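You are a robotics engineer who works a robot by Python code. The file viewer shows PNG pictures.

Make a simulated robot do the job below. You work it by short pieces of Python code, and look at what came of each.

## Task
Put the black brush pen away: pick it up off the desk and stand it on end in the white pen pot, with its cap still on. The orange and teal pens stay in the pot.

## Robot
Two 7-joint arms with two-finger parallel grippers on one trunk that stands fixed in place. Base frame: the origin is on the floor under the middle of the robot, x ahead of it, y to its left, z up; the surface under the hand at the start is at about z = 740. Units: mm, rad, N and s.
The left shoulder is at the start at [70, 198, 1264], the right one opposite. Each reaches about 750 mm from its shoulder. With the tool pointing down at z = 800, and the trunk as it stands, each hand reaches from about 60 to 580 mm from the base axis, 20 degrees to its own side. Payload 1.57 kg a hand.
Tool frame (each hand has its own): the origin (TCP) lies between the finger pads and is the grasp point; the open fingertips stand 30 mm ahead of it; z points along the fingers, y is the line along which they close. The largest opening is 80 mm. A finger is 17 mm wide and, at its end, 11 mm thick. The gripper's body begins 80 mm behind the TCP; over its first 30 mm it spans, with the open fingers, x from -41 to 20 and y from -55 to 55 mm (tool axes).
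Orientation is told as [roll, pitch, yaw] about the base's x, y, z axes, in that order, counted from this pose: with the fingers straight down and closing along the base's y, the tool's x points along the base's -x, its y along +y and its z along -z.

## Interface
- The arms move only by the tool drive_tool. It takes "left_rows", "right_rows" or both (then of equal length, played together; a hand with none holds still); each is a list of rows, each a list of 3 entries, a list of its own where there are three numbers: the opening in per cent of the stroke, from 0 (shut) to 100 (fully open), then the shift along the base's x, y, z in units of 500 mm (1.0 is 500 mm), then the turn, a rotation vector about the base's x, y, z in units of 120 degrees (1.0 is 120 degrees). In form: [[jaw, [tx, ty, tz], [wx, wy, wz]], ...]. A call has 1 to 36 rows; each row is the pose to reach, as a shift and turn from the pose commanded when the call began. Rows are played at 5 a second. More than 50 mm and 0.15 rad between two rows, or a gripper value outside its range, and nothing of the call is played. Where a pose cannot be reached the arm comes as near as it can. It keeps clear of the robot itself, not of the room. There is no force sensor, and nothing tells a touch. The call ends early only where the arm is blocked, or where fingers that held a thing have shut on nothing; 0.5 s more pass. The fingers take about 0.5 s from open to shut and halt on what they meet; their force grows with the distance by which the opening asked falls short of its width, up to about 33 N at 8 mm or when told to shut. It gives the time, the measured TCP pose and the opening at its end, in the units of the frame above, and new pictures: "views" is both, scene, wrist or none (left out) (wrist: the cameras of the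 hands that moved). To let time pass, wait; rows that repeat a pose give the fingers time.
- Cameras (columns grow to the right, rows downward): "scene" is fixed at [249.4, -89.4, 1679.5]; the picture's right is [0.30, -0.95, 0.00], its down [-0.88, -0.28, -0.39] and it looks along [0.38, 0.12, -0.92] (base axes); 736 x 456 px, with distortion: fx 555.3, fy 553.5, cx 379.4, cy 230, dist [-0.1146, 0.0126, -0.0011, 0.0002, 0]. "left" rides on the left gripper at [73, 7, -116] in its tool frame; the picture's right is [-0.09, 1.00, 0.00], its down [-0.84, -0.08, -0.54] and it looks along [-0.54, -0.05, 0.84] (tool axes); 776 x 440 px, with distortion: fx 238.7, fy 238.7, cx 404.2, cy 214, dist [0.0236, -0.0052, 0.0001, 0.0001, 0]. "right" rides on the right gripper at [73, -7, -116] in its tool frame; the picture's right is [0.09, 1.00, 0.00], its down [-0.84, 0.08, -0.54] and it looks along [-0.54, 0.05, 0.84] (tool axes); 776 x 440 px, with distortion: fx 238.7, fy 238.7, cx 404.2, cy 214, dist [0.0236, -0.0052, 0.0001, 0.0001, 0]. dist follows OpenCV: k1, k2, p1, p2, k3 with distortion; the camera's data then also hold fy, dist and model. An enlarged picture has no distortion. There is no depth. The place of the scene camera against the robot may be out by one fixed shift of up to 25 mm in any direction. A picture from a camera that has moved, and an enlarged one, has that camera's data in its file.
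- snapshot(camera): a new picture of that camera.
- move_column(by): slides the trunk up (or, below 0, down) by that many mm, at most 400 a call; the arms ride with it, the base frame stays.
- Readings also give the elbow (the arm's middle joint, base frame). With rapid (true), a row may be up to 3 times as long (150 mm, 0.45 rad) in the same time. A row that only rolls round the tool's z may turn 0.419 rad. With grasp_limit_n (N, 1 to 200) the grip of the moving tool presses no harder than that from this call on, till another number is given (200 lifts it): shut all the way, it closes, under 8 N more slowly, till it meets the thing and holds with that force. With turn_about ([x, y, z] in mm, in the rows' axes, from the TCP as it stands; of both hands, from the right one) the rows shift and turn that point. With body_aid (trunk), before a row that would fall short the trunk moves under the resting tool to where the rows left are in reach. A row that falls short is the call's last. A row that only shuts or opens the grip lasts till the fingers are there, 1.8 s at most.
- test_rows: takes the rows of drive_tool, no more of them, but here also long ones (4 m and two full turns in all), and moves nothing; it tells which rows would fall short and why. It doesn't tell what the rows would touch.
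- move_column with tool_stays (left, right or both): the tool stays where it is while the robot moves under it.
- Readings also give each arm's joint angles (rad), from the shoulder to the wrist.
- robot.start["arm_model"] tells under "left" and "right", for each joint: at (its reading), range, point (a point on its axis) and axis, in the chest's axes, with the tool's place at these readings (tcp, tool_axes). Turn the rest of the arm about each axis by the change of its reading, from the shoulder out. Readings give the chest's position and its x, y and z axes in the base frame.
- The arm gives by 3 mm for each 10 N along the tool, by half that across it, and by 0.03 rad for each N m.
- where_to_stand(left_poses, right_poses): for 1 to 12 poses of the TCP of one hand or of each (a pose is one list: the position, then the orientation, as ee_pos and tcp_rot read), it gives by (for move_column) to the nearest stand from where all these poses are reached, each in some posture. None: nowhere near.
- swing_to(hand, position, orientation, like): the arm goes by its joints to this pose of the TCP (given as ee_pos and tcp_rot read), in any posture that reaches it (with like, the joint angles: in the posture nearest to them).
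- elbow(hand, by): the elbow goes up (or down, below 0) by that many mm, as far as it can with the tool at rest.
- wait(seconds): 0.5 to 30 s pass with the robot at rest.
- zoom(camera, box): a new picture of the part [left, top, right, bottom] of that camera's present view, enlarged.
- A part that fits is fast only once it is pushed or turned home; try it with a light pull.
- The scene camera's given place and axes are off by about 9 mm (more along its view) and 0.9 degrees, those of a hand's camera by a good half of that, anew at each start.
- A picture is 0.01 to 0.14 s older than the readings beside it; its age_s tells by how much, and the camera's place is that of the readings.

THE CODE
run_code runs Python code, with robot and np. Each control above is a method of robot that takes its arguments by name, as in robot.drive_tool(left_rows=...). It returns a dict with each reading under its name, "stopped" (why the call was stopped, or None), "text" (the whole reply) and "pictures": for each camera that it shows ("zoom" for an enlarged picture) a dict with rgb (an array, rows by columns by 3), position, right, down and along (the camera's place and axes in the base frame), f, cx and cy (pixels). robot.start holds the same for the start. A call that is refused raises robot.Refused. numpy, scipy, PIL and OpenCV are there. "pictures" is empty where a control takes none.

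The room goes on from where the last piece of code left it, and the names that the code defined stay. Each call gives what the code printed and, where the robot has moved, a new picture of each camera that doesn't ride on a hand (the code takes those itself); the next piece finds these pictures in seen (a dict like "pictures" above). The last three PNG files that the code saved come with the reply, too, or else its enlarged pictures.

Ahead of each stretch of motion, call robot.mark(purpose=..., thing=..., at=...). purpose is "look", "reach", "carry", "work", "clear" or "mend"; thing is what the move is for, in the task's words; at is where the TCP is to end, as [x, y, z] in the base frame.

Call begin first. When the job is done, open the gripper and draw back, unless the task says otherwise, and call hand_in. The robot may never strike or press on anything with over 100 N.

Request:
begin()

```text
The code runs in /workdir/runs/start0.
time: 0.0
left_ee_pos: [377.2, 101.1, 1238.1]
left_tcp_rot: [0.002, 0.003, -0.001]
left_width: 80.1
left_joint angles: [1.897, 0.714, -1.372, 1.653, -1.272, 1.951, -2.119]
left_elbow: [262.1, 340.2, 1337.8]
right_ee_pos: [399.6, -208.0, 1134.7]
right_tcp_rot: [0.002, 0.002, -0.001]
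right_width: 79.9
right_joint angles: [1.775, 1.117, -1.55, 1.803, -1.436, 1.747, -2.442]
right_elbow: [204.8, -412.3, 1293.1]
trunk travel left (down, up): [-838.0, 102.0]
chest position: [4.1, -0.7, 1263.1]
chest axes: [[1.0, 0.0, -0.0026], [0.0, 1.0, 0.0004], [0.0026, -0.0004, 1.0]]
at 0 s; pictures: scene
```

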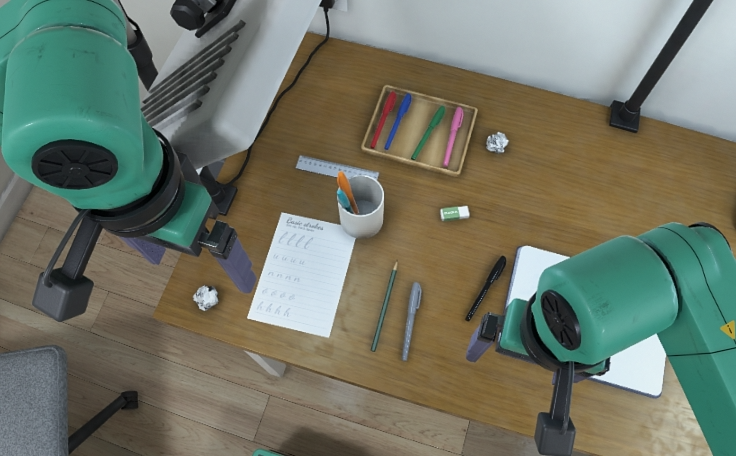

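```python
from PIL import Image
import json
print({k:v for k,v in robot.start.items() if k not in('pictures','text')})
def save(p,name):
    Image.fromarray(p['rgb']).save(name)
z1=robot.zoom(camera='scene',box=[430,235,550,335])
save(z1['pictures']['zoom'],'z1.png')
z2=robot.zoom(camera='scene',box=[305,155,415,250])
save(z2['pictures']['zoom'],'z2.png')
r=robot.snapshot(camera='right')
save(r['pictures']['right'],'r.png')
for z in (z1['pictures']['zoom'],z2['pictures']['zoom'],r['pictures']['right']):
    print({k:(v if k!='rgb' else v.shape) for k,v in z.items()})
```

```text
{'stopped': None, 'time': 0.0, 'left_ee_pos': [377.2, 101.1, 1238.1], 'left_tcp_rot': [0.002, 0.003, -0.001], 'left_width': 80.1, 'left_joint angles': [1.897, 0.714, -1.372, 1.653, -1.272, 1.951, -2.119], 'left_elbow': [262.1, 340.2, 1337.8], 'right_ee_pos': [399.6, -208.0, 1134.7], 'right_tcp_rot': [0.002, 0.002, -0.001], 'right_width': 79.9, 'right_joint angles': [1.775, 1.117, -1.55, 1.803, -1.436, 1.747, -2.442], 'right_elbow': [204.8, -412.3, 1293.1], 'trunk travel left (down, up)': [-838.0, 102.0], 'chest position': [4.1, -0.7, 1263.1], 'chest axes': [[1.0, 0.0, -0.0026], [0.0, 1.0, 0.0004], [0.0026, -0.0004, 1.0]], 'arm_model': {'left': {'at': [1.89805, 0.71314, -1.37165, 1.653, -1.27182, 1.95128, -2.11848], 'range': [[-1.15192, 2.96706], [-0.40143, 2.56563], [-2.56563, 2.56563], [0.03491, 2.51327], [-2.86234, 2.86234], [-2.00713, 2.00713], [-3.00197, 3.00197]], 'point': [[66.7, 134.0, 0.4], [66.7, 198.9, 0.4], [120.4, 247.9, 18.7], [260.6, 341.7, 72.5], [325.7, 285.8, 114.3], [370.1, 102.3, 186.6], [370.3, 102.2, 131.6]], 'axis': [[0.0, -1.0, 0.0004], [-0.3238, 0.0004, 0.9461], [-0.7156, -0.6542, -0.2447], [0.4399, -0.15, -0.8854], [-0.482, 0.7924, -0.3737], [0.8537, 0.5208, 0.0032], [-0.0041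, 0.0005, 1.0]], 'slides': [False, False, False, False, False, False, False], 'tcp': [371.0, 102.2, -23.4], 'tool_axes': [[-1.0, -0.0001, -0.0041], [-0.0001, 1.0, -0.0005], [0.0041, -0.0005, -1.0]]}, 'right': {'at': [1.77448, 1.11701, -1.55055, 1.8038, -1.43641, 1.74638, -2.44206], 'range': [[-1.15192, 2.96706], [-0.40143, 2.56563], [-2.56563, 2.56563], [0.03491, 2.51327], [-2.86234, 2.86234], [-2.00713, 2.00713], [-3.00197, 3.00197]], 'point': [[66.7, -133.0, 0.5], [66.7, -197.9, 0.6], [98.9, -265.2, 7.3], [198.3, -410.2, 28.7], [284.2, -373.8, 48.7], [393.2, -207.0, 82.9], [393.4, -207.0, 27.9]], 'axis': [[0.0, -1.0, 0.0004], [0.2048, -0.0004, -0.9788], [0.4291, -0.8987, 0.0902], [-0.2226, -0.0085, 0.9749], [0.7527, 0.6341, 0.1774], [-0.6439, 0.7651, -0.003], [0.0041, -0.0005, -1.0]], 'slides': [False, False, False, False, False, False, False], 'tcp': [394.0, -207.1, -127.1], 'tool_axes': [[-1.0, 0.0, -0.0041], [0.0, 1.0, -0.0005], [0.0041, -0.0005, -1.0]]}}}
{'position': array([ 249.4,  -89.4, 1679.5]), 'right': array([ 0.3034, -0.9529,  0.    ]), 'down': array([-0.8756, -0.2788, -0.3945]), 'along': array([ 0.3759,  0.1197, -0.9189]), 'f': 2472.9, 'cx': -130.7, 'cy': -22.6, 'age_s': 0.104, 'rgb': (454, 736, 3)}
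{'position': array([ 249.4,  -89.4, 1679.5]), 'right': array([ 0.3034, -0.9529,  0.    ]), 'down': array([-0.8756, -0.2788, -0.3945]), 'along': array([ 0.3759,  0.1197, -0.9189]), 'f': 2638.7, 'cx': 460.6, 'cy': 358.6, 'age_s': 0.104, 'rgb': (454, 736, 3)}
{'position': array([ 326. , -214.7, 1250.8]), 'right': array([-0.0923,  0.9957,  0.001 ]), 'down': array([0.8372, 0.077 , 0.5414]), 'along': array([ 0.5391,  0.0508, -0.8407]), 'f': 238.7, 'cx': 404.2, 'cy': 214.0, 'fy': 238.7, 'dist': array([ 0.0236, -0.0052,  0.0001,  0.0001,  0.    ]), 'model': 'radial', 'age_s': 0.034, 'rgb': (440, 776, 3)}
at 0 s; pictures: z1.png, z2.png, r.png
```

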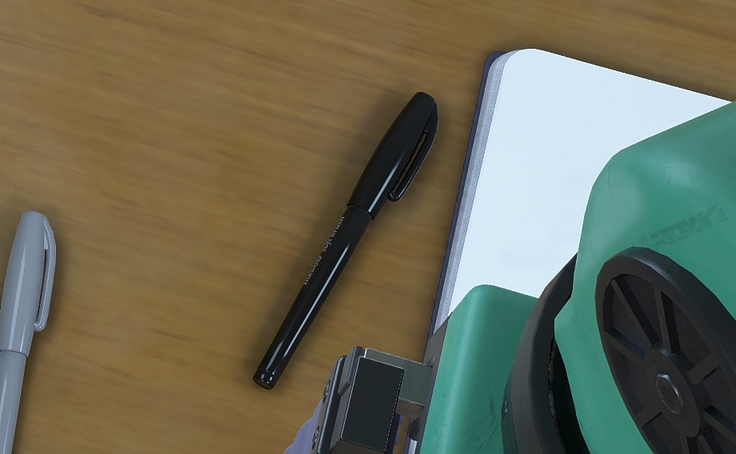

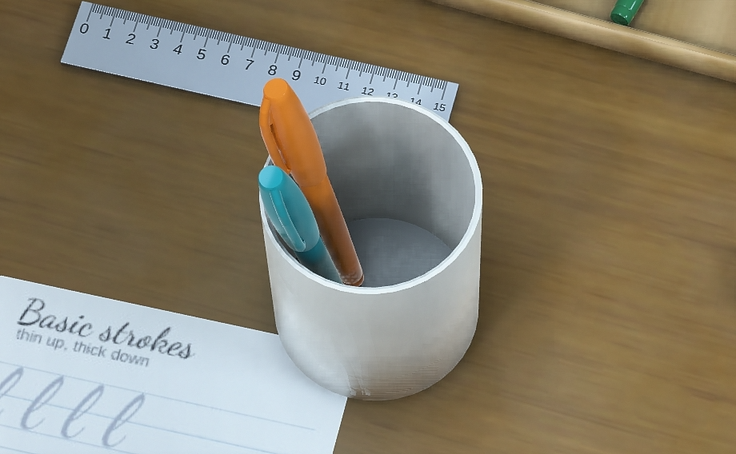

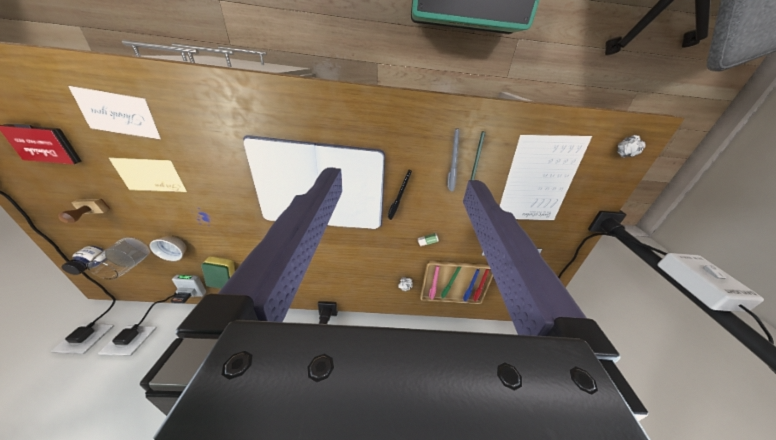

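```python
l=robot.snapshot(camera='left')
save(l['pictures']['left'],'l.png')
zr=robot.zoom(camera='right',box=[350,155,460,235])
save(zr['pictures']['zoom'],'zr.png')
for z in (l['pictures']['left'],zr['pictures']['zoom']):
    print({k:(v if k!='rgb' else v.shape) for k,v in z.items()})
sc=robot.snapshot(camera='scene')['pictures']['scene']
print({k:(v if k!='rgb' else v.shape) for k,v in sc.items()})
Image.fromarray(sc['rgb']).resize((1472,912),Image.LANCZOS).save('sc.png')
```

```text
{'position': array([ 304.3,  107.2, 1353.6]), 'right': array([ 9.260e-02,  9.957e-01, -3.000e-04]), 'down': array([ 0.8381, -0.0779,  0.5399]), 'along': array([ 0.5375, -0.0502, -0.8418]), 'f': 238.7, 'cx': 404.2, 'cy': 214.0, 'fy': 238.7, 'dist': array([ 0.0236, -0.0052,  0.0001,  0.0001,  0.    ]), 'model': 'radial', 'age_s': 0.04, 'rgb': (440, 776, 3)}
{'position': array([ 326. , -214.7, 1250.8]), 'right': array([-0.0923,  0.9957,  0.001 ]), 'down': array([0.8372, 0.077 , 0.5414]), 'along': array([ 0.5391,  0.0508, -0.8407]), 'f': 1321.7, 'cx': 383.6, 'cy': 326.1, 'age_s': 0.034, 'rgb': (443, 776, 3)}
{'position': array([ 249.4,  -89.4, 1679.5]), 'right': array([ 0.3034, -0.9529,  0.    ]), 'down': array([-0.8756, -0.2788, -0.3945]), 'along': array([ 0.3759,  0.1197, -0.9189]), 'f': 555.3, 'cx': 379.4, 'cy': 230.0, 'fy': 553.5, 'dist': array([-0.1146,  0.0126, -0.0011,  0.0002,  0.    ]), 'model': 'radial', 'age_s': 0.104, 'rgb': (456, 736, 3)}
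at 0 s; pictures: l.png, zr.png, sc.png
```

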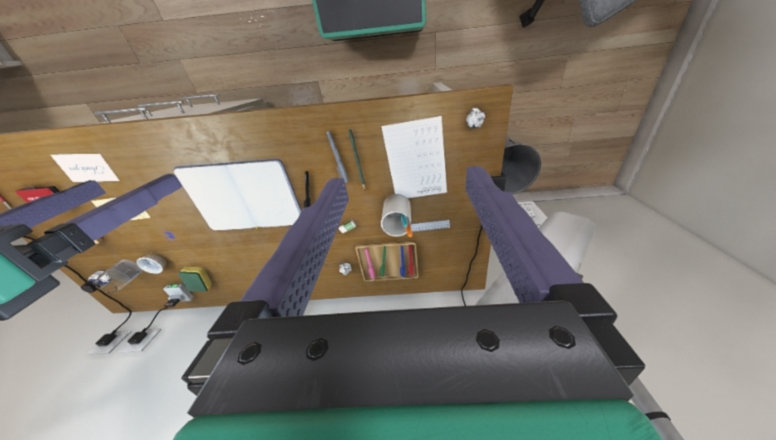

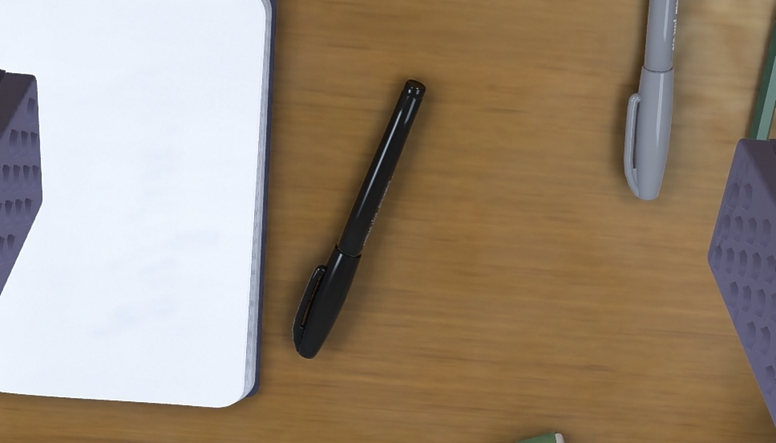

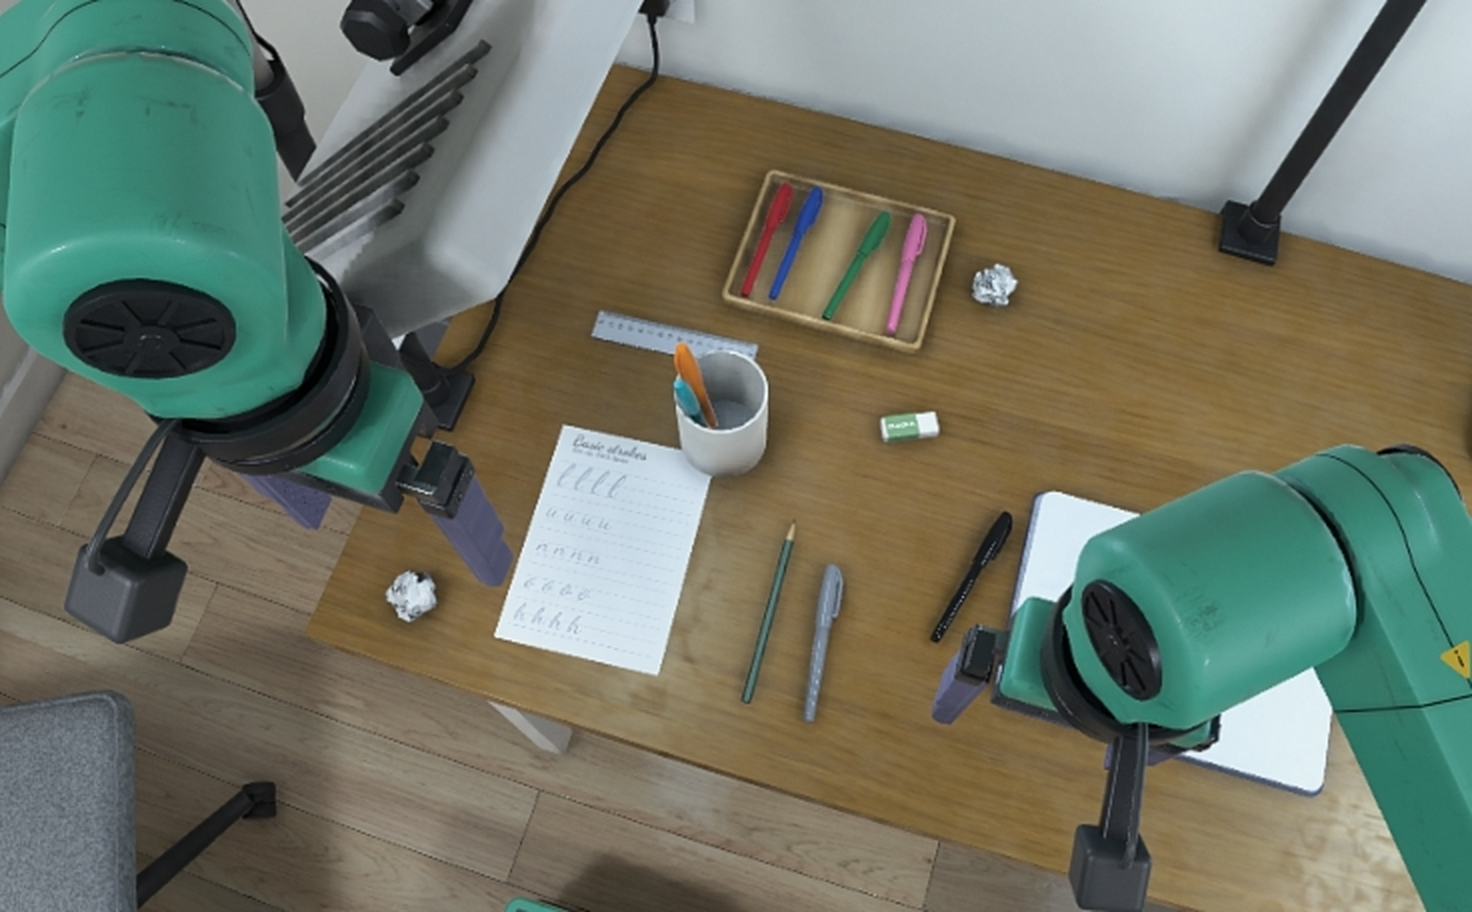

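```python
import cv2
zl=robot.zoom(camera='left',box=[350,180,455,250])
save(zl['pictures']['zoom'],'zl.png')
def ray(p,u,v):
    if 'dist' in p:
        K=np.array([[p['f'],0,p['cx']],[0,p.get('fy',p['f']),p['cy']],[0,0,1.]])
        x,y=cv2.undistortPoints(np.array([[[u,v]]],float),K,np.array(p['dist']))[0,0]
    else:
        x,y=(u-p['cx'])/p['f'],(v-p['cy'])/p['f']
    d=np.array(p['along'])+x*np.array(p['right'])+y*np.array(p['down'])
    return np.array(p['position'],float),d/np.linalg.norm(d)
def onz(p,u,v,z):
    o,d=ray(p,u,v); return o+d*(z-o[2])/d[2]
def tri(*rs):
    A=np.zeros((3,3));b=np.zeros(3)
    for o,d in rs:
        M=np.eye(3)-np.outer(d,d);A+=M;b+=M@o
    x=np.linalg.solve(A,b)
    return x.round(1),[round(float(np.linalg.norm(np.cross(x-o,d))),1) for o,d in rs]
def proj(p,X):
    X=np.atleast_2d(X)-p['position']
    c=np.stack([X@p['right'],X@p['down'],X@p['along']],1)
    K=np.array([[p['f'],0,p['cx']],[0,p.get('fy',p['f']),p['cy']],[0,0,1.]])
    uv,_=cv2.projectPoints(c,np.zeros(3),np.zeros(3),K,np.array(p.get('dist',np.zeros(5)),float))
    return uv[:,0]
Z1=z1['pictures']['zoom'];Z2=z2['pictures']['zoom'];ZR=zr['pictures']['zoom'];ZL=zl['pictures']['zoom']
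L0=l['pictures']['left'];R0=r['pictures']['right']
np.set_printoptions(suppress=True,precision=3)
print('tail',tri(ray(Z1,263,382),ray(ZR,416,85)),onz(Z1,263,382,745),onz(ZR,416,85,745))
print('cap',tri(ray(Z1,426,95),ray(ZR,305,355)),onz(Z1,426,95,745),onz(ZR,305,355,745))
print('tail L/R',tri(ray(L0,307,171),ray(ZR,416,85)))
print('eraser',tri(ray(L0,347,227),ray(R0,428,240)),tri(ray(L0,347,227),ray(R0,428,240),ray(sc,454.5,213)))
for a,b,c in [((382,125),(520,135),(329,337)),((441.5,116.5),(592,136),(247.5,318)),((446.5,193),(554,220),(282,212.5))]:
    print('paper',tri(ray(L0,*a),ray(R0,*b)),tri(ray(L0,*a),ray(R0,*b),ray(sc,*c)),onz(sc,*c,740))
```

```text
tail (array([ 533.2, -172.9,  719.6]), [11.9, 11.9]) [ 516.361 -163.159  745.   ] [ 532.812 -181.77   745.   ]
cap (array([ 648.6, -206.9,  764.8]), [13.2, 13.2]) [ 650.605 -197.111  745.   ] [ 669.473 -218.806  745.   ]
tail L/R (array([ 534.4, -181.3,  738.6]), [1.0, 1.0])
eraser (array([ 725.6, -112.3,  745.7]), [1.3, 1.3]) (array([ 708. , -103.7,  762.4]), [3.9, 13.3, 16.0])
paper (array([434.9,  40. , 737. ]), [1.9, 1.9]) (array([429.1,  45.1, 737.5]), [6.1, 9.2, 14.9]) [417.286  54.478 740.   ]
paper (array([425.5, 185.8, 742. ]), [0.4, 0.4]) (array([419. , 191.9, 739.3]), [9.4, 7.7, 16.8]) [404.746 200.908 740.   ]
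paper (array([634.6, 198.5, 742.6]), [0.3, 0.3]) (array([624. , 202.6, 748.1]), [8.3, 11.3, 19.2]) [612.433 217.718 740.   ]
at 0 s; pictures: zl.png
```

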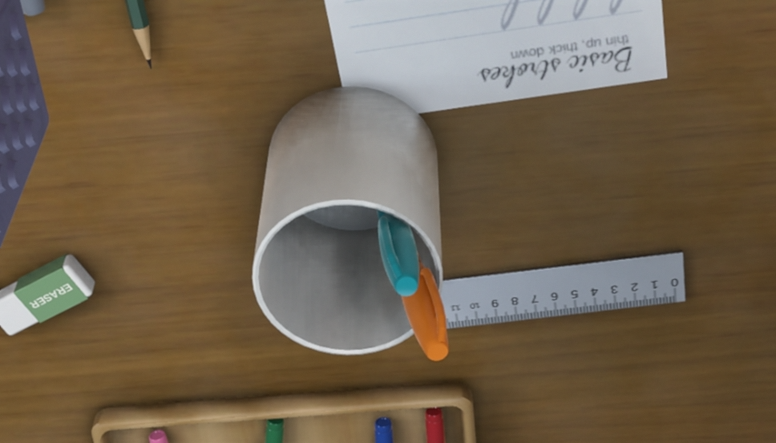

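```python
from scipy.optimize import least_squares
from scipy.spatial.transform import Rotation as Rot
def sh(p,d):
    q=dict(p);q['position']=np.array(p['position'])+d;return q
# common pts
print('ruler c1',onz(ZL,683,252,741),onz(Z2,61,63,741))
print('ruler c2',onz(ZL,686,302,741),onz(Z2,81,1,741))
print('ruler 0',onz(ZL,675,302,741),onz(ZL,457,326,741), onz(Z2,92,4,741),onz(Z2,447,81,741))
off=np.array([21,-18,0.])
Z2s=sh(Z2,off)
rimL=[(253,277),(345,200),(442,277),(345,354),(275,226),(283,333),(410,218)]
rimS=[(372,97),(482,190),(365,293),(260,195),(450,123),(455,255),(290,262)]
for z in (820,830,835,840,845,850):
    out=[]
    for p,pts in ((ZL,rimL),(Z2s,rimS)):
        P=np.array([onz(p,*q,z)[:2] for q in pts])
        s=least_squares(lambda c:np.linalg.norm(P-c[:2],axis=1)-c[2],[*P.mean(0),40])
        out.append((s.x.round(1),np.abs(s.fun).max().round(1)))
    print(z,out)
print('base',onz(ZL,355,87,740),onz(Z2s,365,400,740))
print('orange top',tri(ray(ZL,437,352),ray(Z2s,275,88)))
print('teal top',tri(ray(ZL,406,286),ray(Z2s,270,176)))
```

```text
ruler c1 [729.825 207.394 741.   ] [708.66 227.37 741.  ]
ruler c2 [760.334 209.15  741.   ] [738.384 230.035 741.   ]
ruler 0 [759.825 203.666 741.   ] [764.689  93.906 741.   ] [738.422 225.22  741.   ] [748.336  75.263 741.   ]
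820 [(array([675.9,  50.5,  40.9]), np.float64(0.5)), (array([674.8,  55.6,  40.2]), np.float64(0.6))]
830 [(array([669. ,  51.5,  40.1]), np.float64(0.5)), (array([670.1,  53.7,  39.7]), np.float64(0.6))]
835 [(array([665.5,  52. ,  39.7]), np.float64(0.5)), (array([667.7,  52.8,  39.5]), np.float64(0.6))]
840 [(array([662. ,  52.6,  39.3]), np.float64(0.5)), (array([665.4,  51.9,  39.2]), np.float64(0.6))]
845 [(array([658.5,  53.1,  39. ]), np.float64(0.5)), (array([663. ,  50.9,  39. ]), np.float64(0.6))]
850 [(array([655. ,  53.6,  38.6]), np.float64(0.5)), (array([660.7,  50. ,  38.8]), np.float64(0.6))]
base [624.944  57.172 740.   ] [627.04   44.784 740.   ]
orange top (array([675.4,  88.6, 877.2]), [0.9, 0.9])
teal top (array([642.9,  79.1, 876.3]), [1.0, 1.0])
at 0 s; pictures: none, as the robot has not moved
```

```python
a=robot.zoom(camera='right',box=[365,165,435,225])['pictures']['zoom'];save(a,'a.png')
b=robot.zoom(camera='right',box=[430,165,650,345])['pictures']['zoom'];save(b,'b.png')
c=robot.zoom(camera='left',box=[0,150,230,330])['pictures']['zoom'];save(c,'c.png')
print('orange bottom',onz(Z2s,352,281,747))
print('junction',onz(ZR,349,252,746),'clip end',onz(ZR,320,266,746),'tail',onz(ZR,417,81,745),'cap',onz(ZR,305,357,746))
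print('notebook edge',onz(ZR,277,10,742),onz(ZR,260,390,742))
print('grey',onz(ZR,648,198,746),onz(R0,457,128,745))
print('chair',tri(ray(R0,708,66),ray(L0,585,22)),tri(ray(R0,708,66),ray(sh(sc,off),62,350)))
```

```text
orange bottom [670.373  64.359 747.   ]
junction [ 612.614 -202.868  746.   ] clip end [ 620.861 -215.058  746.   ] tail [ 531.053 -181.547  745.   ] cap [ 669.906 -218.731  746.   ]
notebook edge [ 507.607 -239.83   742.   ] [ 693.387 -238.803  742.   ]
grey [574.447 -77.601 746.   ] [432.716 -96.155 745.   ]
chair (array([267.1, 650.1, 436.4]), [2.2, 2.2]) (array([265.3, 688. , 400.5]), [1.5, 1.5])
at 0 s; pictures: a.png, b.png, c.png
```

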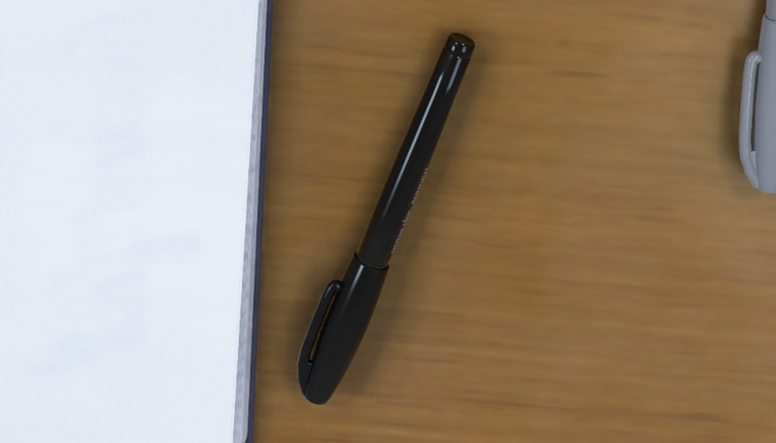

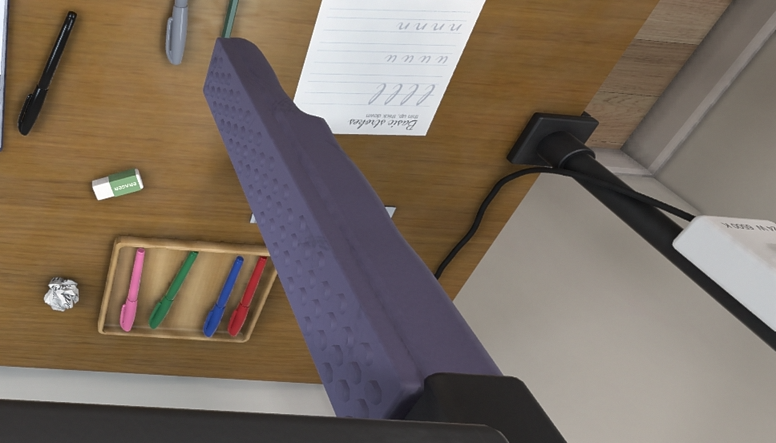

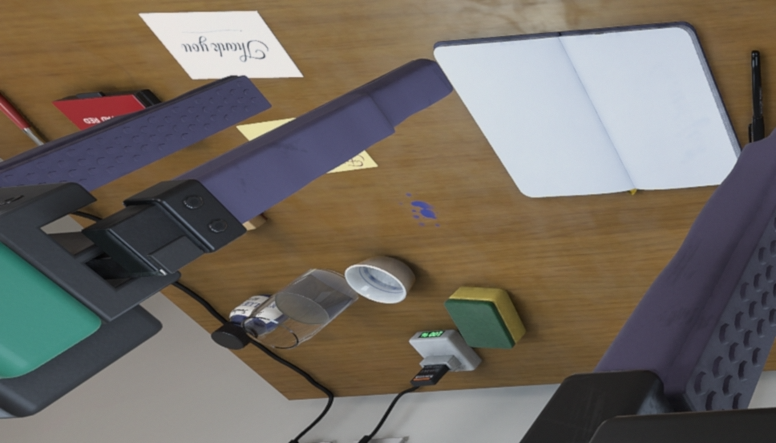

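```python
R00=np.diag([-1.,1,-1])
def RR(rpy): return Rot.from_euler('xyz',rpy).as_matrix()@R00
def rpy_of(R): return Rot.from_matrix(R@R00).as_euler('xyz')
cmd={'p':np.array(robot.start['right_ee_pos']),'R':RR(robot.start['right_tcp_rot']),'j':100.}
def mkrows(poses):
    return [[float(j),((p-cmd['p'])/500).tolist(),(Rot.from_matrix(R@cmd['R'].T).as_rotvec()/np.radians(120)).tolist()] for p,R,j in poses]
def ease(n):
    t=np.arange(1,n+1)/n; return t*t*(3-2*t)
def line(p,R,j,n):
    rv=Rot.from_matrix(R@cmd['R'].T).as_rotvec()
    return [(cmd['p']+s*(p-cmd['p']),Rot.from_rotvec(s*rv).as_matrix()@cmd['R'],cmd['j']+s*(j-cmd['j'])) for s in ease(n)]
def go(poses,**k):
    res=robot.drive_tool(right_rows=mkrows(poses),**k)
    cmd['p'],cmd['R'],cmd['j']=poses[-1]
    print(res['text']);print('stopped',res['stopped'],'cmd',cmd['p'],rpy_of(cmd['R']))
    return res
tail=np.array([532.,-181.7,745.5]);capend=np.array([669.9,-218.7,745.5])
u=(capend-tail)/np.linalg.norm(capend-tail);yaw=np.arctan2(u[1],u[0])
th=np.radians(30)
Rg=RR([0,-th,yaw])
gt=np.array([4.5,0,27.7])
Pg=tail+26*u-Rg@gt
print(yaw,Pg)
Ppre=Pg+np.array([0,0,55.])-15*u
print(robot.test_rows(right_rows=mkrows(line(Ppre,Rg,50,12)+[(Pg,Rg,50)]))['text'])
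# placing
def Rpl(roll,head,pitch=th): return RR([0,-pitch,head])@Rot.from_euler('z',roll).as_matrix()
Rp=Rpl(np.pi,np.radians(20),np.radians(60))
print('pen dir',Rp@Rg.T@u)
Pp=np.array([665,25,860.])-Rp@gt
poses=[(Ppre,Rg,50),(Pg,Rg,50),(Pg+[0,0,80],Rg,50)]
for s in np.linspace(0,1,9)[1:]:
    poses.append(((1-s)*(Pg+[0,0,80])+s*(Pp+[0,0,120]),Rpl(s*np.pi,yaw+s*(np.radians(20)-yaw),th+s*np.radians(30)),50))
poses.append((Pp,Rp,50))
print(np.array([r_[2] for r_ in mkrows(poses)]))
print(robot.test_rows(right_rows=mkrows(poses))['text'])
```

```text
-0.2621363404652602 [ 547.499 -185.859  771.739]
every row is in reach
pen dir [-0. -0. -1.]
[[-0.034 -0.249 -0.122]
 [-0.034 -0.249 -0.122]
 [-0.034 -0.249 -0.122]
 [ 0.028 -0.284 -0.268]
 [ 0.106 -0.305 -0.411]
 [ 0.196 -0.307 -0.552]
 [ 0.296 -0.285 -0.688]
 [ 0.401 -0.235 -0.82 ]
 [ 0.504 -0.153 -0.946]
 [ 0.598 -0.036 -1.063]
 [ 0.674  0.12  -1.169]
 [ 0.674  0.12  -1.169]]
right hand would fall short: row 12 (row 12: joint 5 at its end (1 is at the shoulder); short by 46.0 mm and 0.0 rad; another posture of the arm reaches the last pose; with body_aid the robot looks for a place from which the rows are in reach)
at 0 s; pictures: scene
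```

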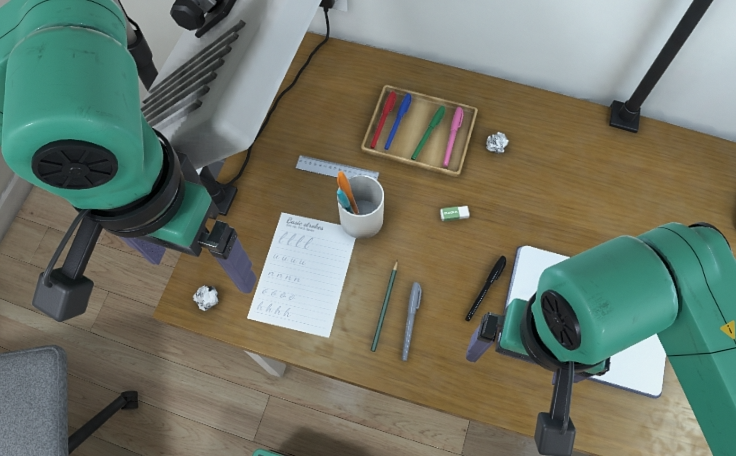

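```python
for head in (-15,-5,0,5,10):
  for pit in (50,60):
    Rp=Rpl(np.pi,np.radians(head),np.radians(pit))
    Pp=np.array([665,25,855.])-Rp@gt
    poses=[(Ppre,Rg,50),(Pg,Rg,50),(Pg+[0,0,80],Rg,50)]
    for s in np.linspace(0,1,9)[1:]:
        poses.append(((1-s)*(Pg+[0,0,80])+s*(Pp+[0,0,120]),Rpl(s*np.pi,yaw+s*(np.radians(head)-yaw),th+s*(np.radians(pit)-th)),50))
    poses.append((Pp,Rp,50))
    poses.append((Pp-Rp[:,2]*100+[0,0,50],Rp,50))
    print(head,pit,robot.test_rows(right_rows=mkrows(poses))['text'])
```

```text
-15 50 right hand would fall short: row 11, 12 (row 11: joint 4 at its end (1 is at the shoulder); short by 23.0 mm and 3.805 rad; another posture of the arm reaches the last pose; with body_aid the robot looks for a place from which the rows are in reach)
-15 60 right hand would fall short: row 11, 12 (row 11: joint 4 at its end (1 is at the shoulder); short by 22.0 mm and 3.665 rad; another posture of the arm reaches the last pose; with body_aid the robot looks for a place from which the rows are in reach)
-5 50 right hand would fall short: row 11, 12 (row 11: joint 4 at its end (1 is at the shoulder); short by 23.0 mm and 3.91 rad; another posture of the arm reaches the last pose; with body_aid the robot looks for a place from which the rows are in reach)
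-5 60 right hand would fall short: row 11, 12 (row 11: joint 4 at its end (1 is at the shoulder); short by 23.0 mm and 3.77 rad; another posture of the arm reaches the last pose; with body_aid the robot looks for a place from which the rows are in reach)
0 50 every row is in reach
0 60 every row is in reach
5 50 every row is in reach
5 60 every row is in reach
10 50 every row is in reach
10 60 every row is in reach
at 0 s; pictures: scene
```

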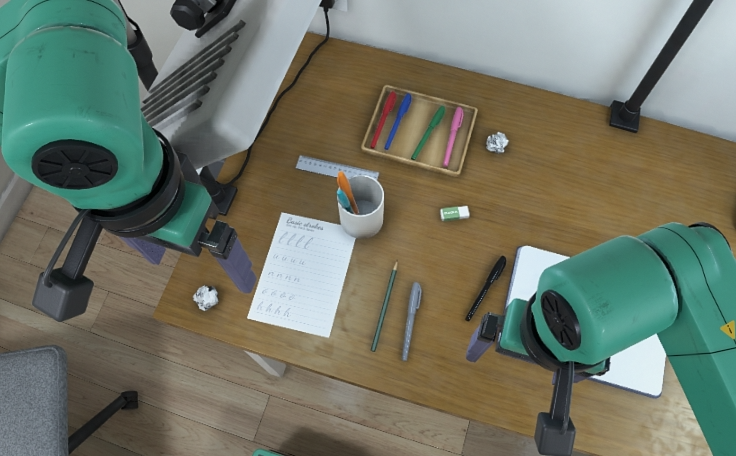

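```python
robot.mark(purpose='reach',thing='black brush pen',at=Pg.round(0).tolist())
res=go(line(Ppre,Rg,45,12),views='wrist')
R1=res['pictures']['right'];save(R1,'r1.png')
m1=(np.array(res['right_ee_pos']),RR(res['right_tcp_rot']))
print(proj(R1,np.array([tail,capend])))
ZR1=robot.zoom(camera='right',box=[290,75,520,215])['pictures']['zoom'];save(ZR1,'zr1.png')
print(proj(ZR1,np.array([tail,capend])))
```

```text
time: 3.5
left_ee_pos: [377.4, 101.6, 1237.9]
left_tcp_rot: [0.002, 0.003, -0.001]
left_width: 80.1
left_joint angles: [1.899, 0.712, -1.37, 1.651, -1.271, 1.953, -2.119]
left_elbow: [265.7, 342.6, 1335.8]
right_ee_pos: [532.1, -180.4, 827.7]
right_tcp_rot: [-0.004, -0.521, -0.255]
right_width: 35.9
right_joint angles: [1.204, 0.637, -1.792, 1.295, -2.347, 0.866, -1.805]
right_elbow: [269.8, -326.3, 1181.1]
right joints allow a turn about the tool's z of: [5.236, -1.396]
trunk travel left (down, up): [-838.0, 102.0]
chest position: [4.1, 0.5, 1262.2]
chest axes: [[1.0, 0.0, -0.0029], [0.0, 1.0, 0.0001], [0.0029, -0.0001, 1.0]]
stopped None cmd [ 533.011 -181.971  826.739] [-0.    -0.524 -0.262]
[[409.819 112.331]
 [397.854 206.757]]
[[403.205 116.873]
 [365.195 416.238]]
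at 4 s; pictures: scene, r1.png, zr1.png
```

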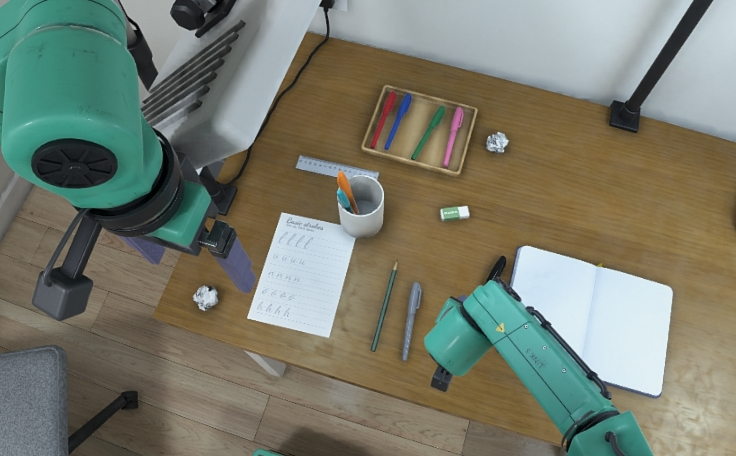

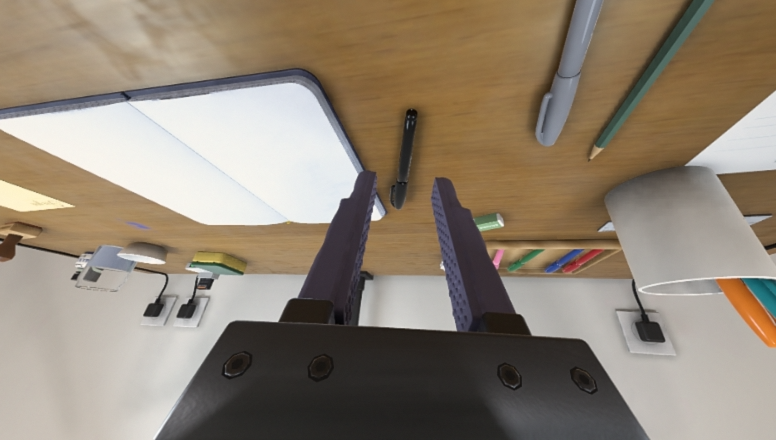

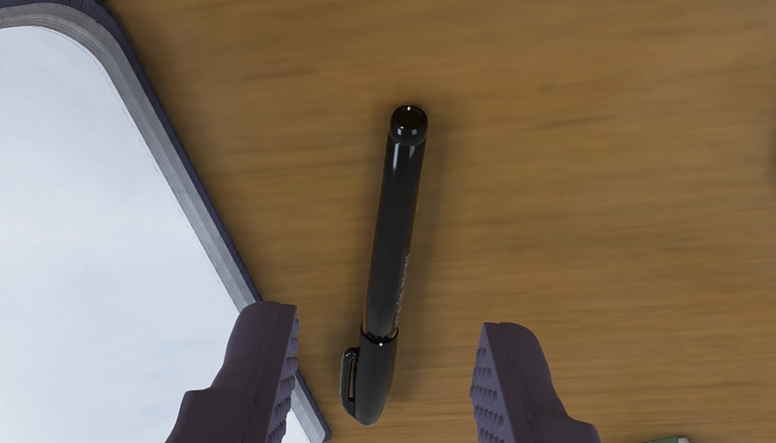

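```python
print('tail',tri(ray(ZR1,409,122),ray(a,462,41)))
print('junction',tri(ray(ZR1,380,333),ray(a,372,262)))
print('cap',tri(ray(ZR1,367,418),ray(a,316,397)))
m0=(np.array(robot.start['right_ee_pos']),RR(robot.start['right_tcp_rot']))
def tp(m,q): return m[0]+np.array(q)@m[1].T
print(proj(ZR1,tp(m1,[[8.5,-18,30],[8.5,18,30],[-8.5,-18,30],[-8.5,18,30]])))
print(proj(ZR,tp(m0,[[8.5,-40,30],[8.5,40,30],[-8.5,-40,30],[-8.5,40,30]])))
d=robot.zoom(camera='right',box=[510,70,776,240])['pictures']['zoom'];save(d,'d.png')
e=robot.zoom(camera='right',box=[0,150,260,330])['pictures']['zoom'];save(e,'e.png')
f=robot.zoom(camera='right',box=[560,190,776,360])['pictures']['zoom'];save(f,'f.png')
```

```text
tail (array([ 533.5, -181.2,  745.1]), [0.6, 0.6])
junction (array([ 612. , -202.5,  747.4]), [0.7, 0.7])
cap (array([ 666.5, -217.6,  748.1]), [0.6, 0.6])
[[308.274 312.309]
 [481.021 327.391]
 [305.293 384.515]
 [468.621 398.015]]
[[ 51.686  95.371]
 [717.021 153.182]
 [ 57.458 221.748]
 [686.553 273.458]]
at 4 s; pictures: d.png, e.png, f.png
```

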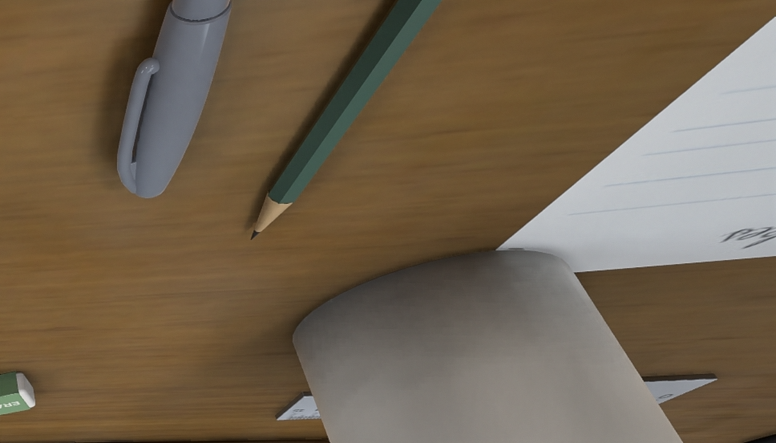

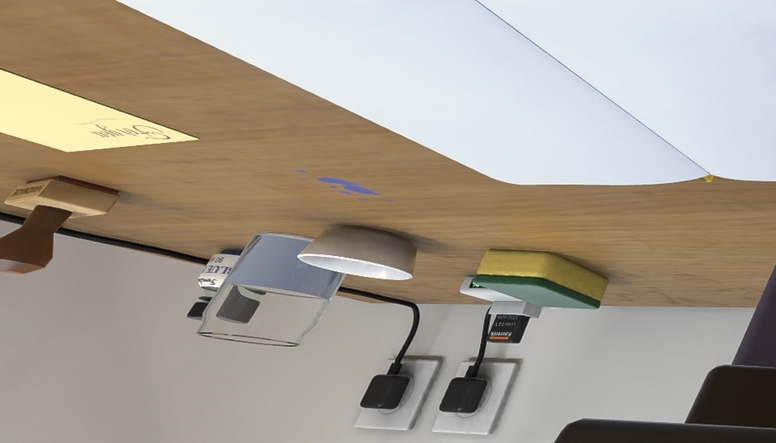

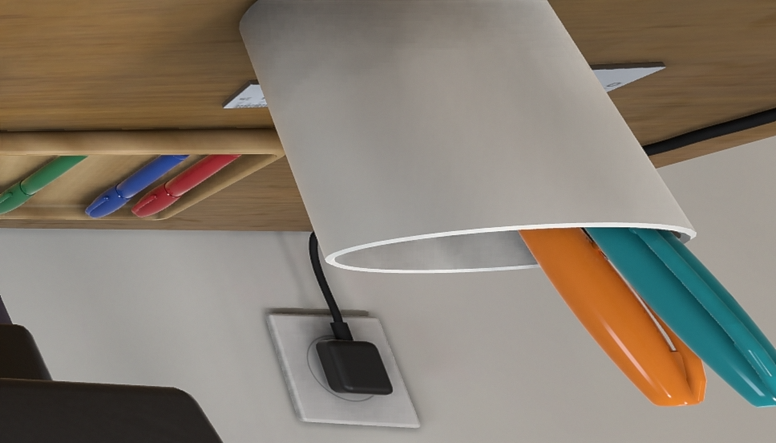

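```python
g=robot.zoom(camera='right',box=[340,155,470,228])['pictures']['zoom']
def bright(p,name,gam=0.6,k=2):
    im=(255*(p['rgb']/255.)**gam).astype(np.uint8)
    Image.fromarray(im).resize((im.shape[1]*k,im.shape[0]*k),Image.BICUBIC).save(name)
bright(g,'g.png');bright(ZR,'zr.png')
print(2*proj(g,tp(m1,[[8.5,-18,30],[8.5,18,30],[-8.5,-18,30],[-8.5,18,30]])))
h=robot.zoom(camera='scene',box=[280,140,520,330])['pictures']['zoom'];bright(h,'h.png',1)
```

```text
[[ 476.771  233.915]
 [1125.48   290.552]
 [ 465.578  505.068]
 [1078.916  555.764]]
at 4 s; pictures: g.png, zr.png, h.png
```

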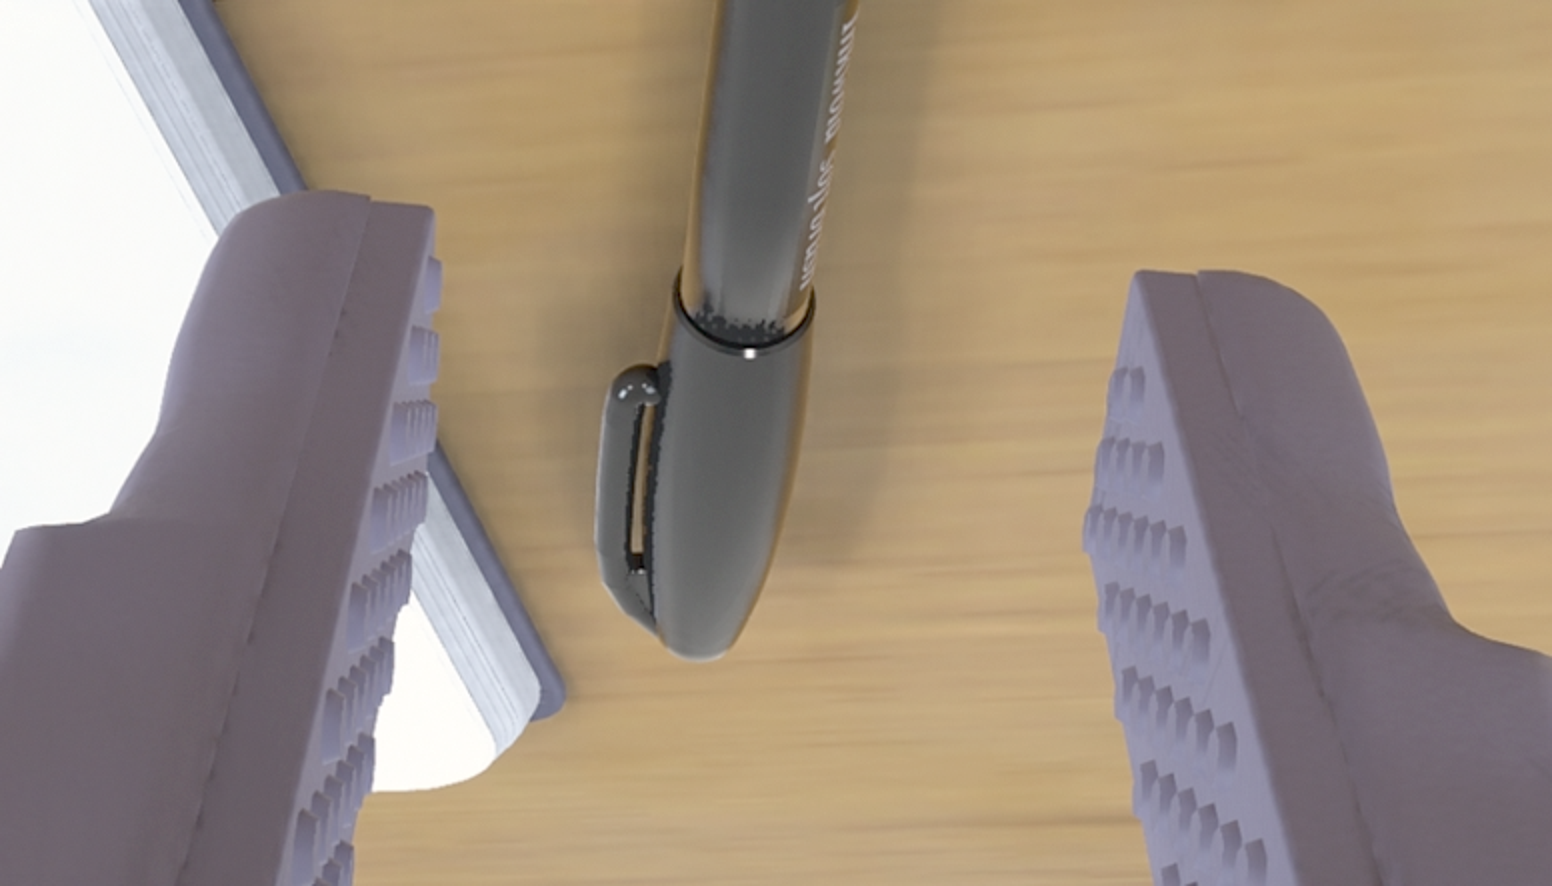

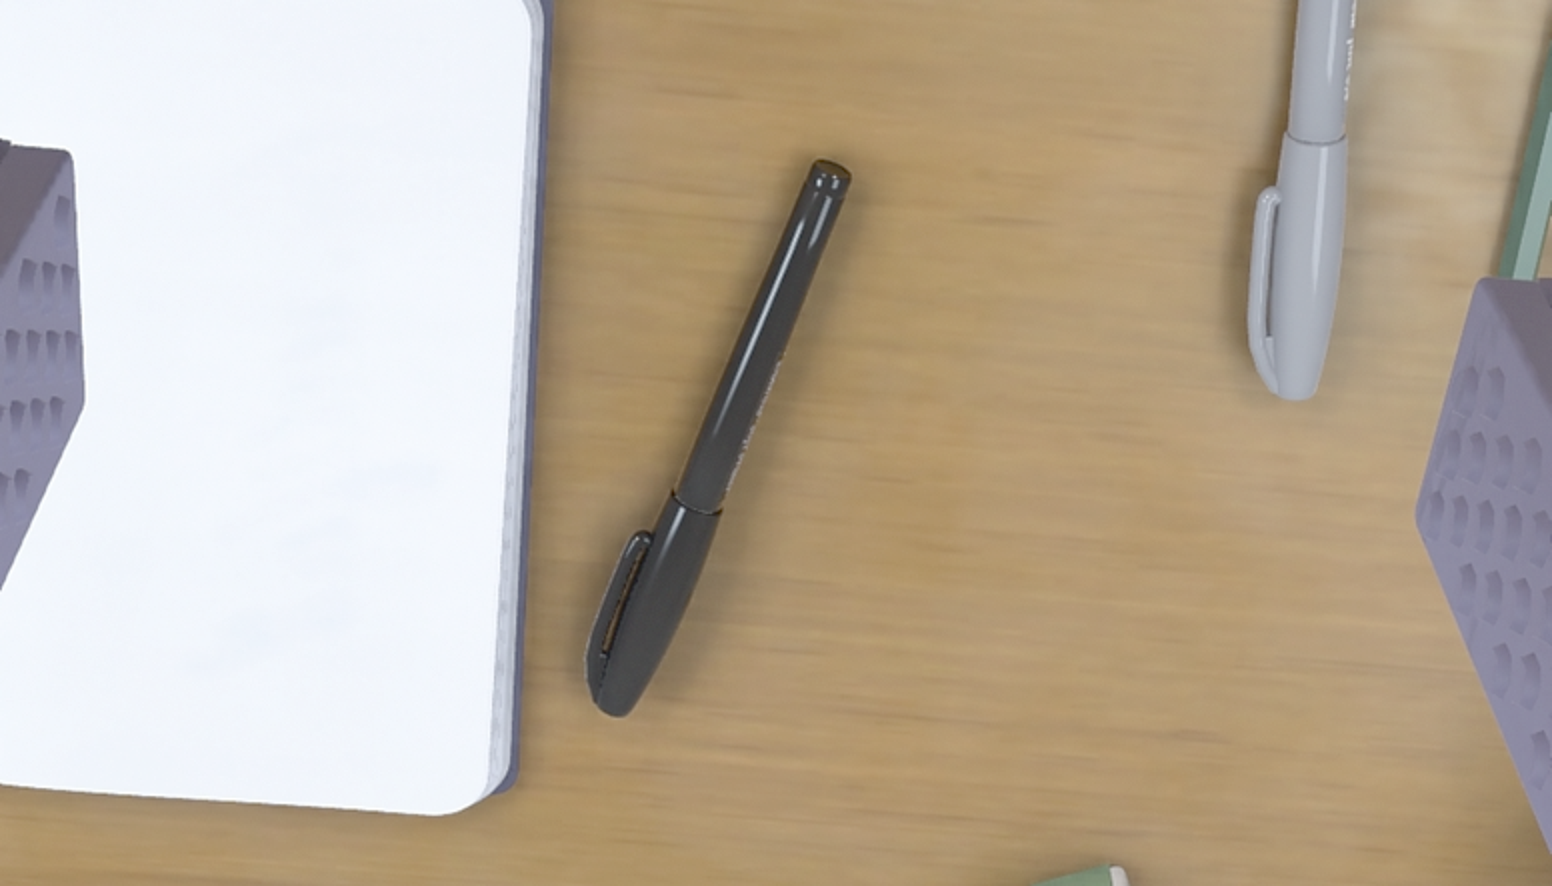

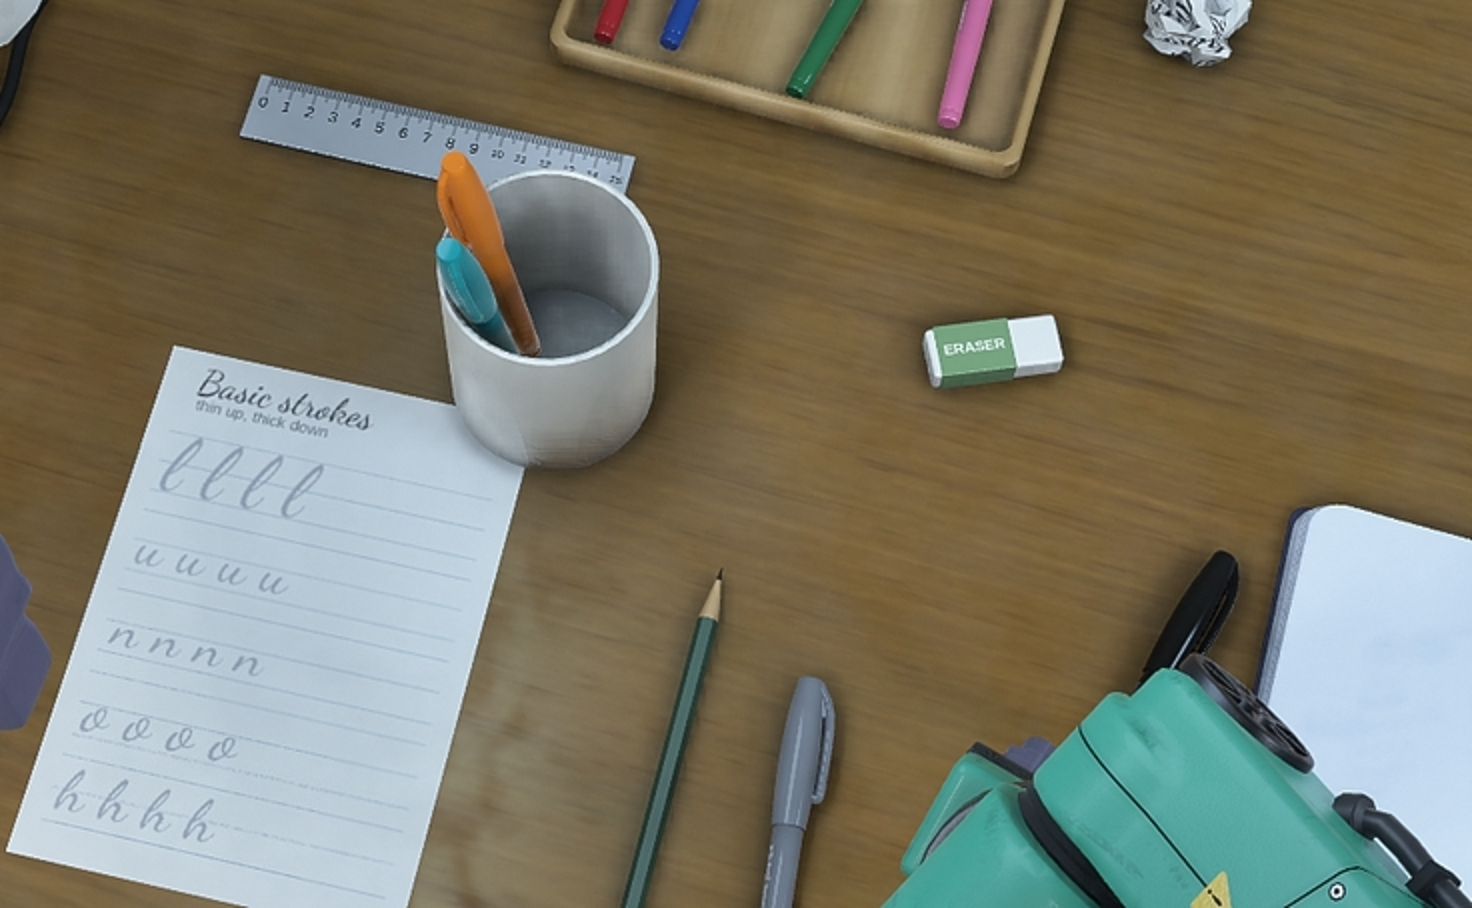

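```python
def corr(p,x):
    # x: shift (cam axes) + rotvec (cam axes)
    A=np.stack([p['right'],p['down'],p['along']],1)
    B=A@Rot.from_rotvec(x[3:6]).as_matrix()
    q=dict(p);q['position']=np.array(p['position'])+A@x[:3]
    q['right'],q['down'],q['along']=B.T
    return q
def H(u,v): return ((u+.5)/2-.5,(v+.5)/2-.5)
# name: (height over desk or None, [(cam,pic,uv,sigma px)])
F={
'pencil':(None,[('R',d,(251,239),1.5),('L',ZL,(150,69),1.5),('S',h,H(722,568),1)]),
'rul0':(1.,[('R',d,(717,378),1.5),('R',f,(666,66),1.5),('L',ZL,(683,252),1.5),('R',b,(394,207),1.5),('S',Z2,(61,63),1.5)]),
'rul1':(1.,[('L',ZL,(686,302),1.5),('S',Z2,(81,1),1.5)]),
'rul2':(1.,[('R',d,(277,419),1.5),('R',f,(223,107),1.5),('S',Z2,(459,83),1.5)]),
'y1':(.3,[('R',e,(199,139),1.5),('R',R0,(186.5,192),.8),('L',c,(378,168),1.5)]),
'y2':(.3,[('R',e,(67,152),1.5),('R',R0,(128,189),.8)]),
'ink':(0.,[('R',e,(345,185),4),('R',R0,(204,217),1.5),('L',c,(424,211),3)]),
'rib':(None,[('R',e,(709,179),2.5),('L',c,(633,191),2)]),
'tail':(None,[('R',ZR1,(409,122),2),('R',ZR,H(832,169),2),('S',Z1,(263,383),3)]),
'junc':(None,[('R',g,H(744,300),3),('R',ZR,H(698,500),1.5),('S',Z1,(360,213),3)]),
'cap':(None,[('R',g,H(698,632),6),('R',ZR,H(611,710),2),('S',Z1,(426,95),3)]),
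'clip':(None,[('R',g,H(636,386),3),('R',ZR,H(640,543),2),('S',Z1,(394,195),2)]),
'gclip':(None,[('R',d,(150,66),2),('R',ZR,H(1270,197),2),('S',Z1,(39,325),2)]),
'gcap':(None,[('R',d,(149,188),4),('R',ZR,H(1297,394),2),('S',Z1,(33,215),3)]),
'p1':(.2,[('L',L0,(382,125),.8),('R',R0,(520,135),.8),('S',sc,(329,337),.8)]),
'p2':(.2,[('L',L0,(441.5,116.5),.8),('R',R0,(592,136),.8),('S',h,H(6,851),1)]),
'p3':(.2,[('L',ZL,(667,78),1.5),('R',b,(426,135),1.5),('S',h,H(174,346),1)]),
'otop':(None,[('L',ZL,(437,352),2),('S',Z2,(275,88),2),('R',f,(677,403),3)]),
'ttop':(None,[('L',ZL,(406,286),2),('S',Z2,(270,176),2)]),
}
names=list(F)
X0=np.array([tri(*[ray(p,*uv) for _,p,uv,_ in F[n][1]])[0] for n in names])
FT=[(g,m1,35.9,(8.5,-1),H(434,207)),(g,m1,35.9,(8.5,1),H(1137,271)),(g,m1,35.9,(-8.5,1),H(1088,520)),
    (ZR,m0,79.9,(8.5,-1),H(72,151)),(ZR,m0,79.9,(8.5,1),H(1478,280)),(ZR,m0,79.9,(-8.5,-1),H(85,400)),(ZR,m0,79.9,(-8.5,1),H(1416,522))]
def resid(x,useft=True):
    C={'R':x[0:6],'L':x[6:12],'S':x[12:18]};zd=x[18];dl=x[19];dz=x[20];X=x[21:].reshape(-1,3)
    r=[C['R'][:3]/3.5,C['R'][3:]/.006,C['L'][:3]/3.5,C['L'][3:]/.006,C['S'][:3]/15,C['S'][3:]/.01,[(zd-740)/8,(dl-.8)/.5,dz/.5]]
    for n,P in zip(names,X):
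        hh,obs=F[n]
        if hh is not None: r.append([(P[2]-zd-hh)/.4])
        for cam,p,uv,s in obs:
            r.append((proj(corr(p,C[cam]),P)[0]-uv)/np.hypot(s,p['f']*.0007))
    if useft:
        for p,m,w,(fx,sy),uv in FT:
            r.append((proj(corr(p,C['R']),tp(m,[fx,sy*(w/2+dl),29.8+dz]))[0]-uv)/(p['f']*.003))
    return np.concatenate(r)
for useft in (False,True):
    s=least_squares(resid,np.r_[np.zeros(18),740,.8,0,X0.ravel()],args=(useft,),x_scale='jac')
    cov=np.linalg.inv(s.jac.T@s.jac);sd=np.sqrt(np.diag(cov))
    print('cost',s.cost,len(s.fun)-len(s.x),'\nR',s.x[:6],'\nL',s.x[6:12],'\nS',s.x[12:18],'\ndesk',s.x[18],sd[18],s.x[19:21])
    PT=dict(zip(names,s.x[21:].reshape(-1,3)))
    for n in ('tail','junc','cap','pencil','otop','ttop'):print(n,PT[n])
CR,CL,CS=s.x[:6],s.x[6:12],s.x[12:18];zd=s.x[18]
```

```text
cost 7.802237612826319 62 
R [-1.254 -0.613  1.529 -0.002  0.003 -0.003] 
L [ 0.933  1.562 -2.491 -0.    -0.001  0.   ] 
S [13.498 -8.631 -0.451  0.004  0.011  0.011] 
desk 739.5877264522611 2.394400801940153 [0.8 0. ]
tail [ 532.533 -181.489  746.997]
junc [ 611.221 -202.569  746.986]
cap [ 667.799 -217.742  747.568]
pencil [607.712 -34.455 742.709]
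otop [675.783  88.262 879.198]
ttop [642.327  79.035 879.345]
cost 20.78746965227254 76 
R [-0.129  1.239  2.896 -0.002  0.002 -0.003] 
L [ 0.816  2.576 -1.303 -0.002 -0.001  0.001] 
S [13.887 -9.355  1.814  0.006  0.011  0.011] 
desk 741.1124512327443 0.843492447286621 [ 1.22  -0.017]
tail [ 534.424 -180.782  748.539]
junc [ 612.871 -201.882  748.541]
cap [ 669.268 -217.065  749.16 ]
pencil [609.48  -34.372 744.316]
otop [677.433  87.925 880.307]
ttop [644.017  78.744 880.439]
at 4 s; pictures: none, as the robot has not moved
```

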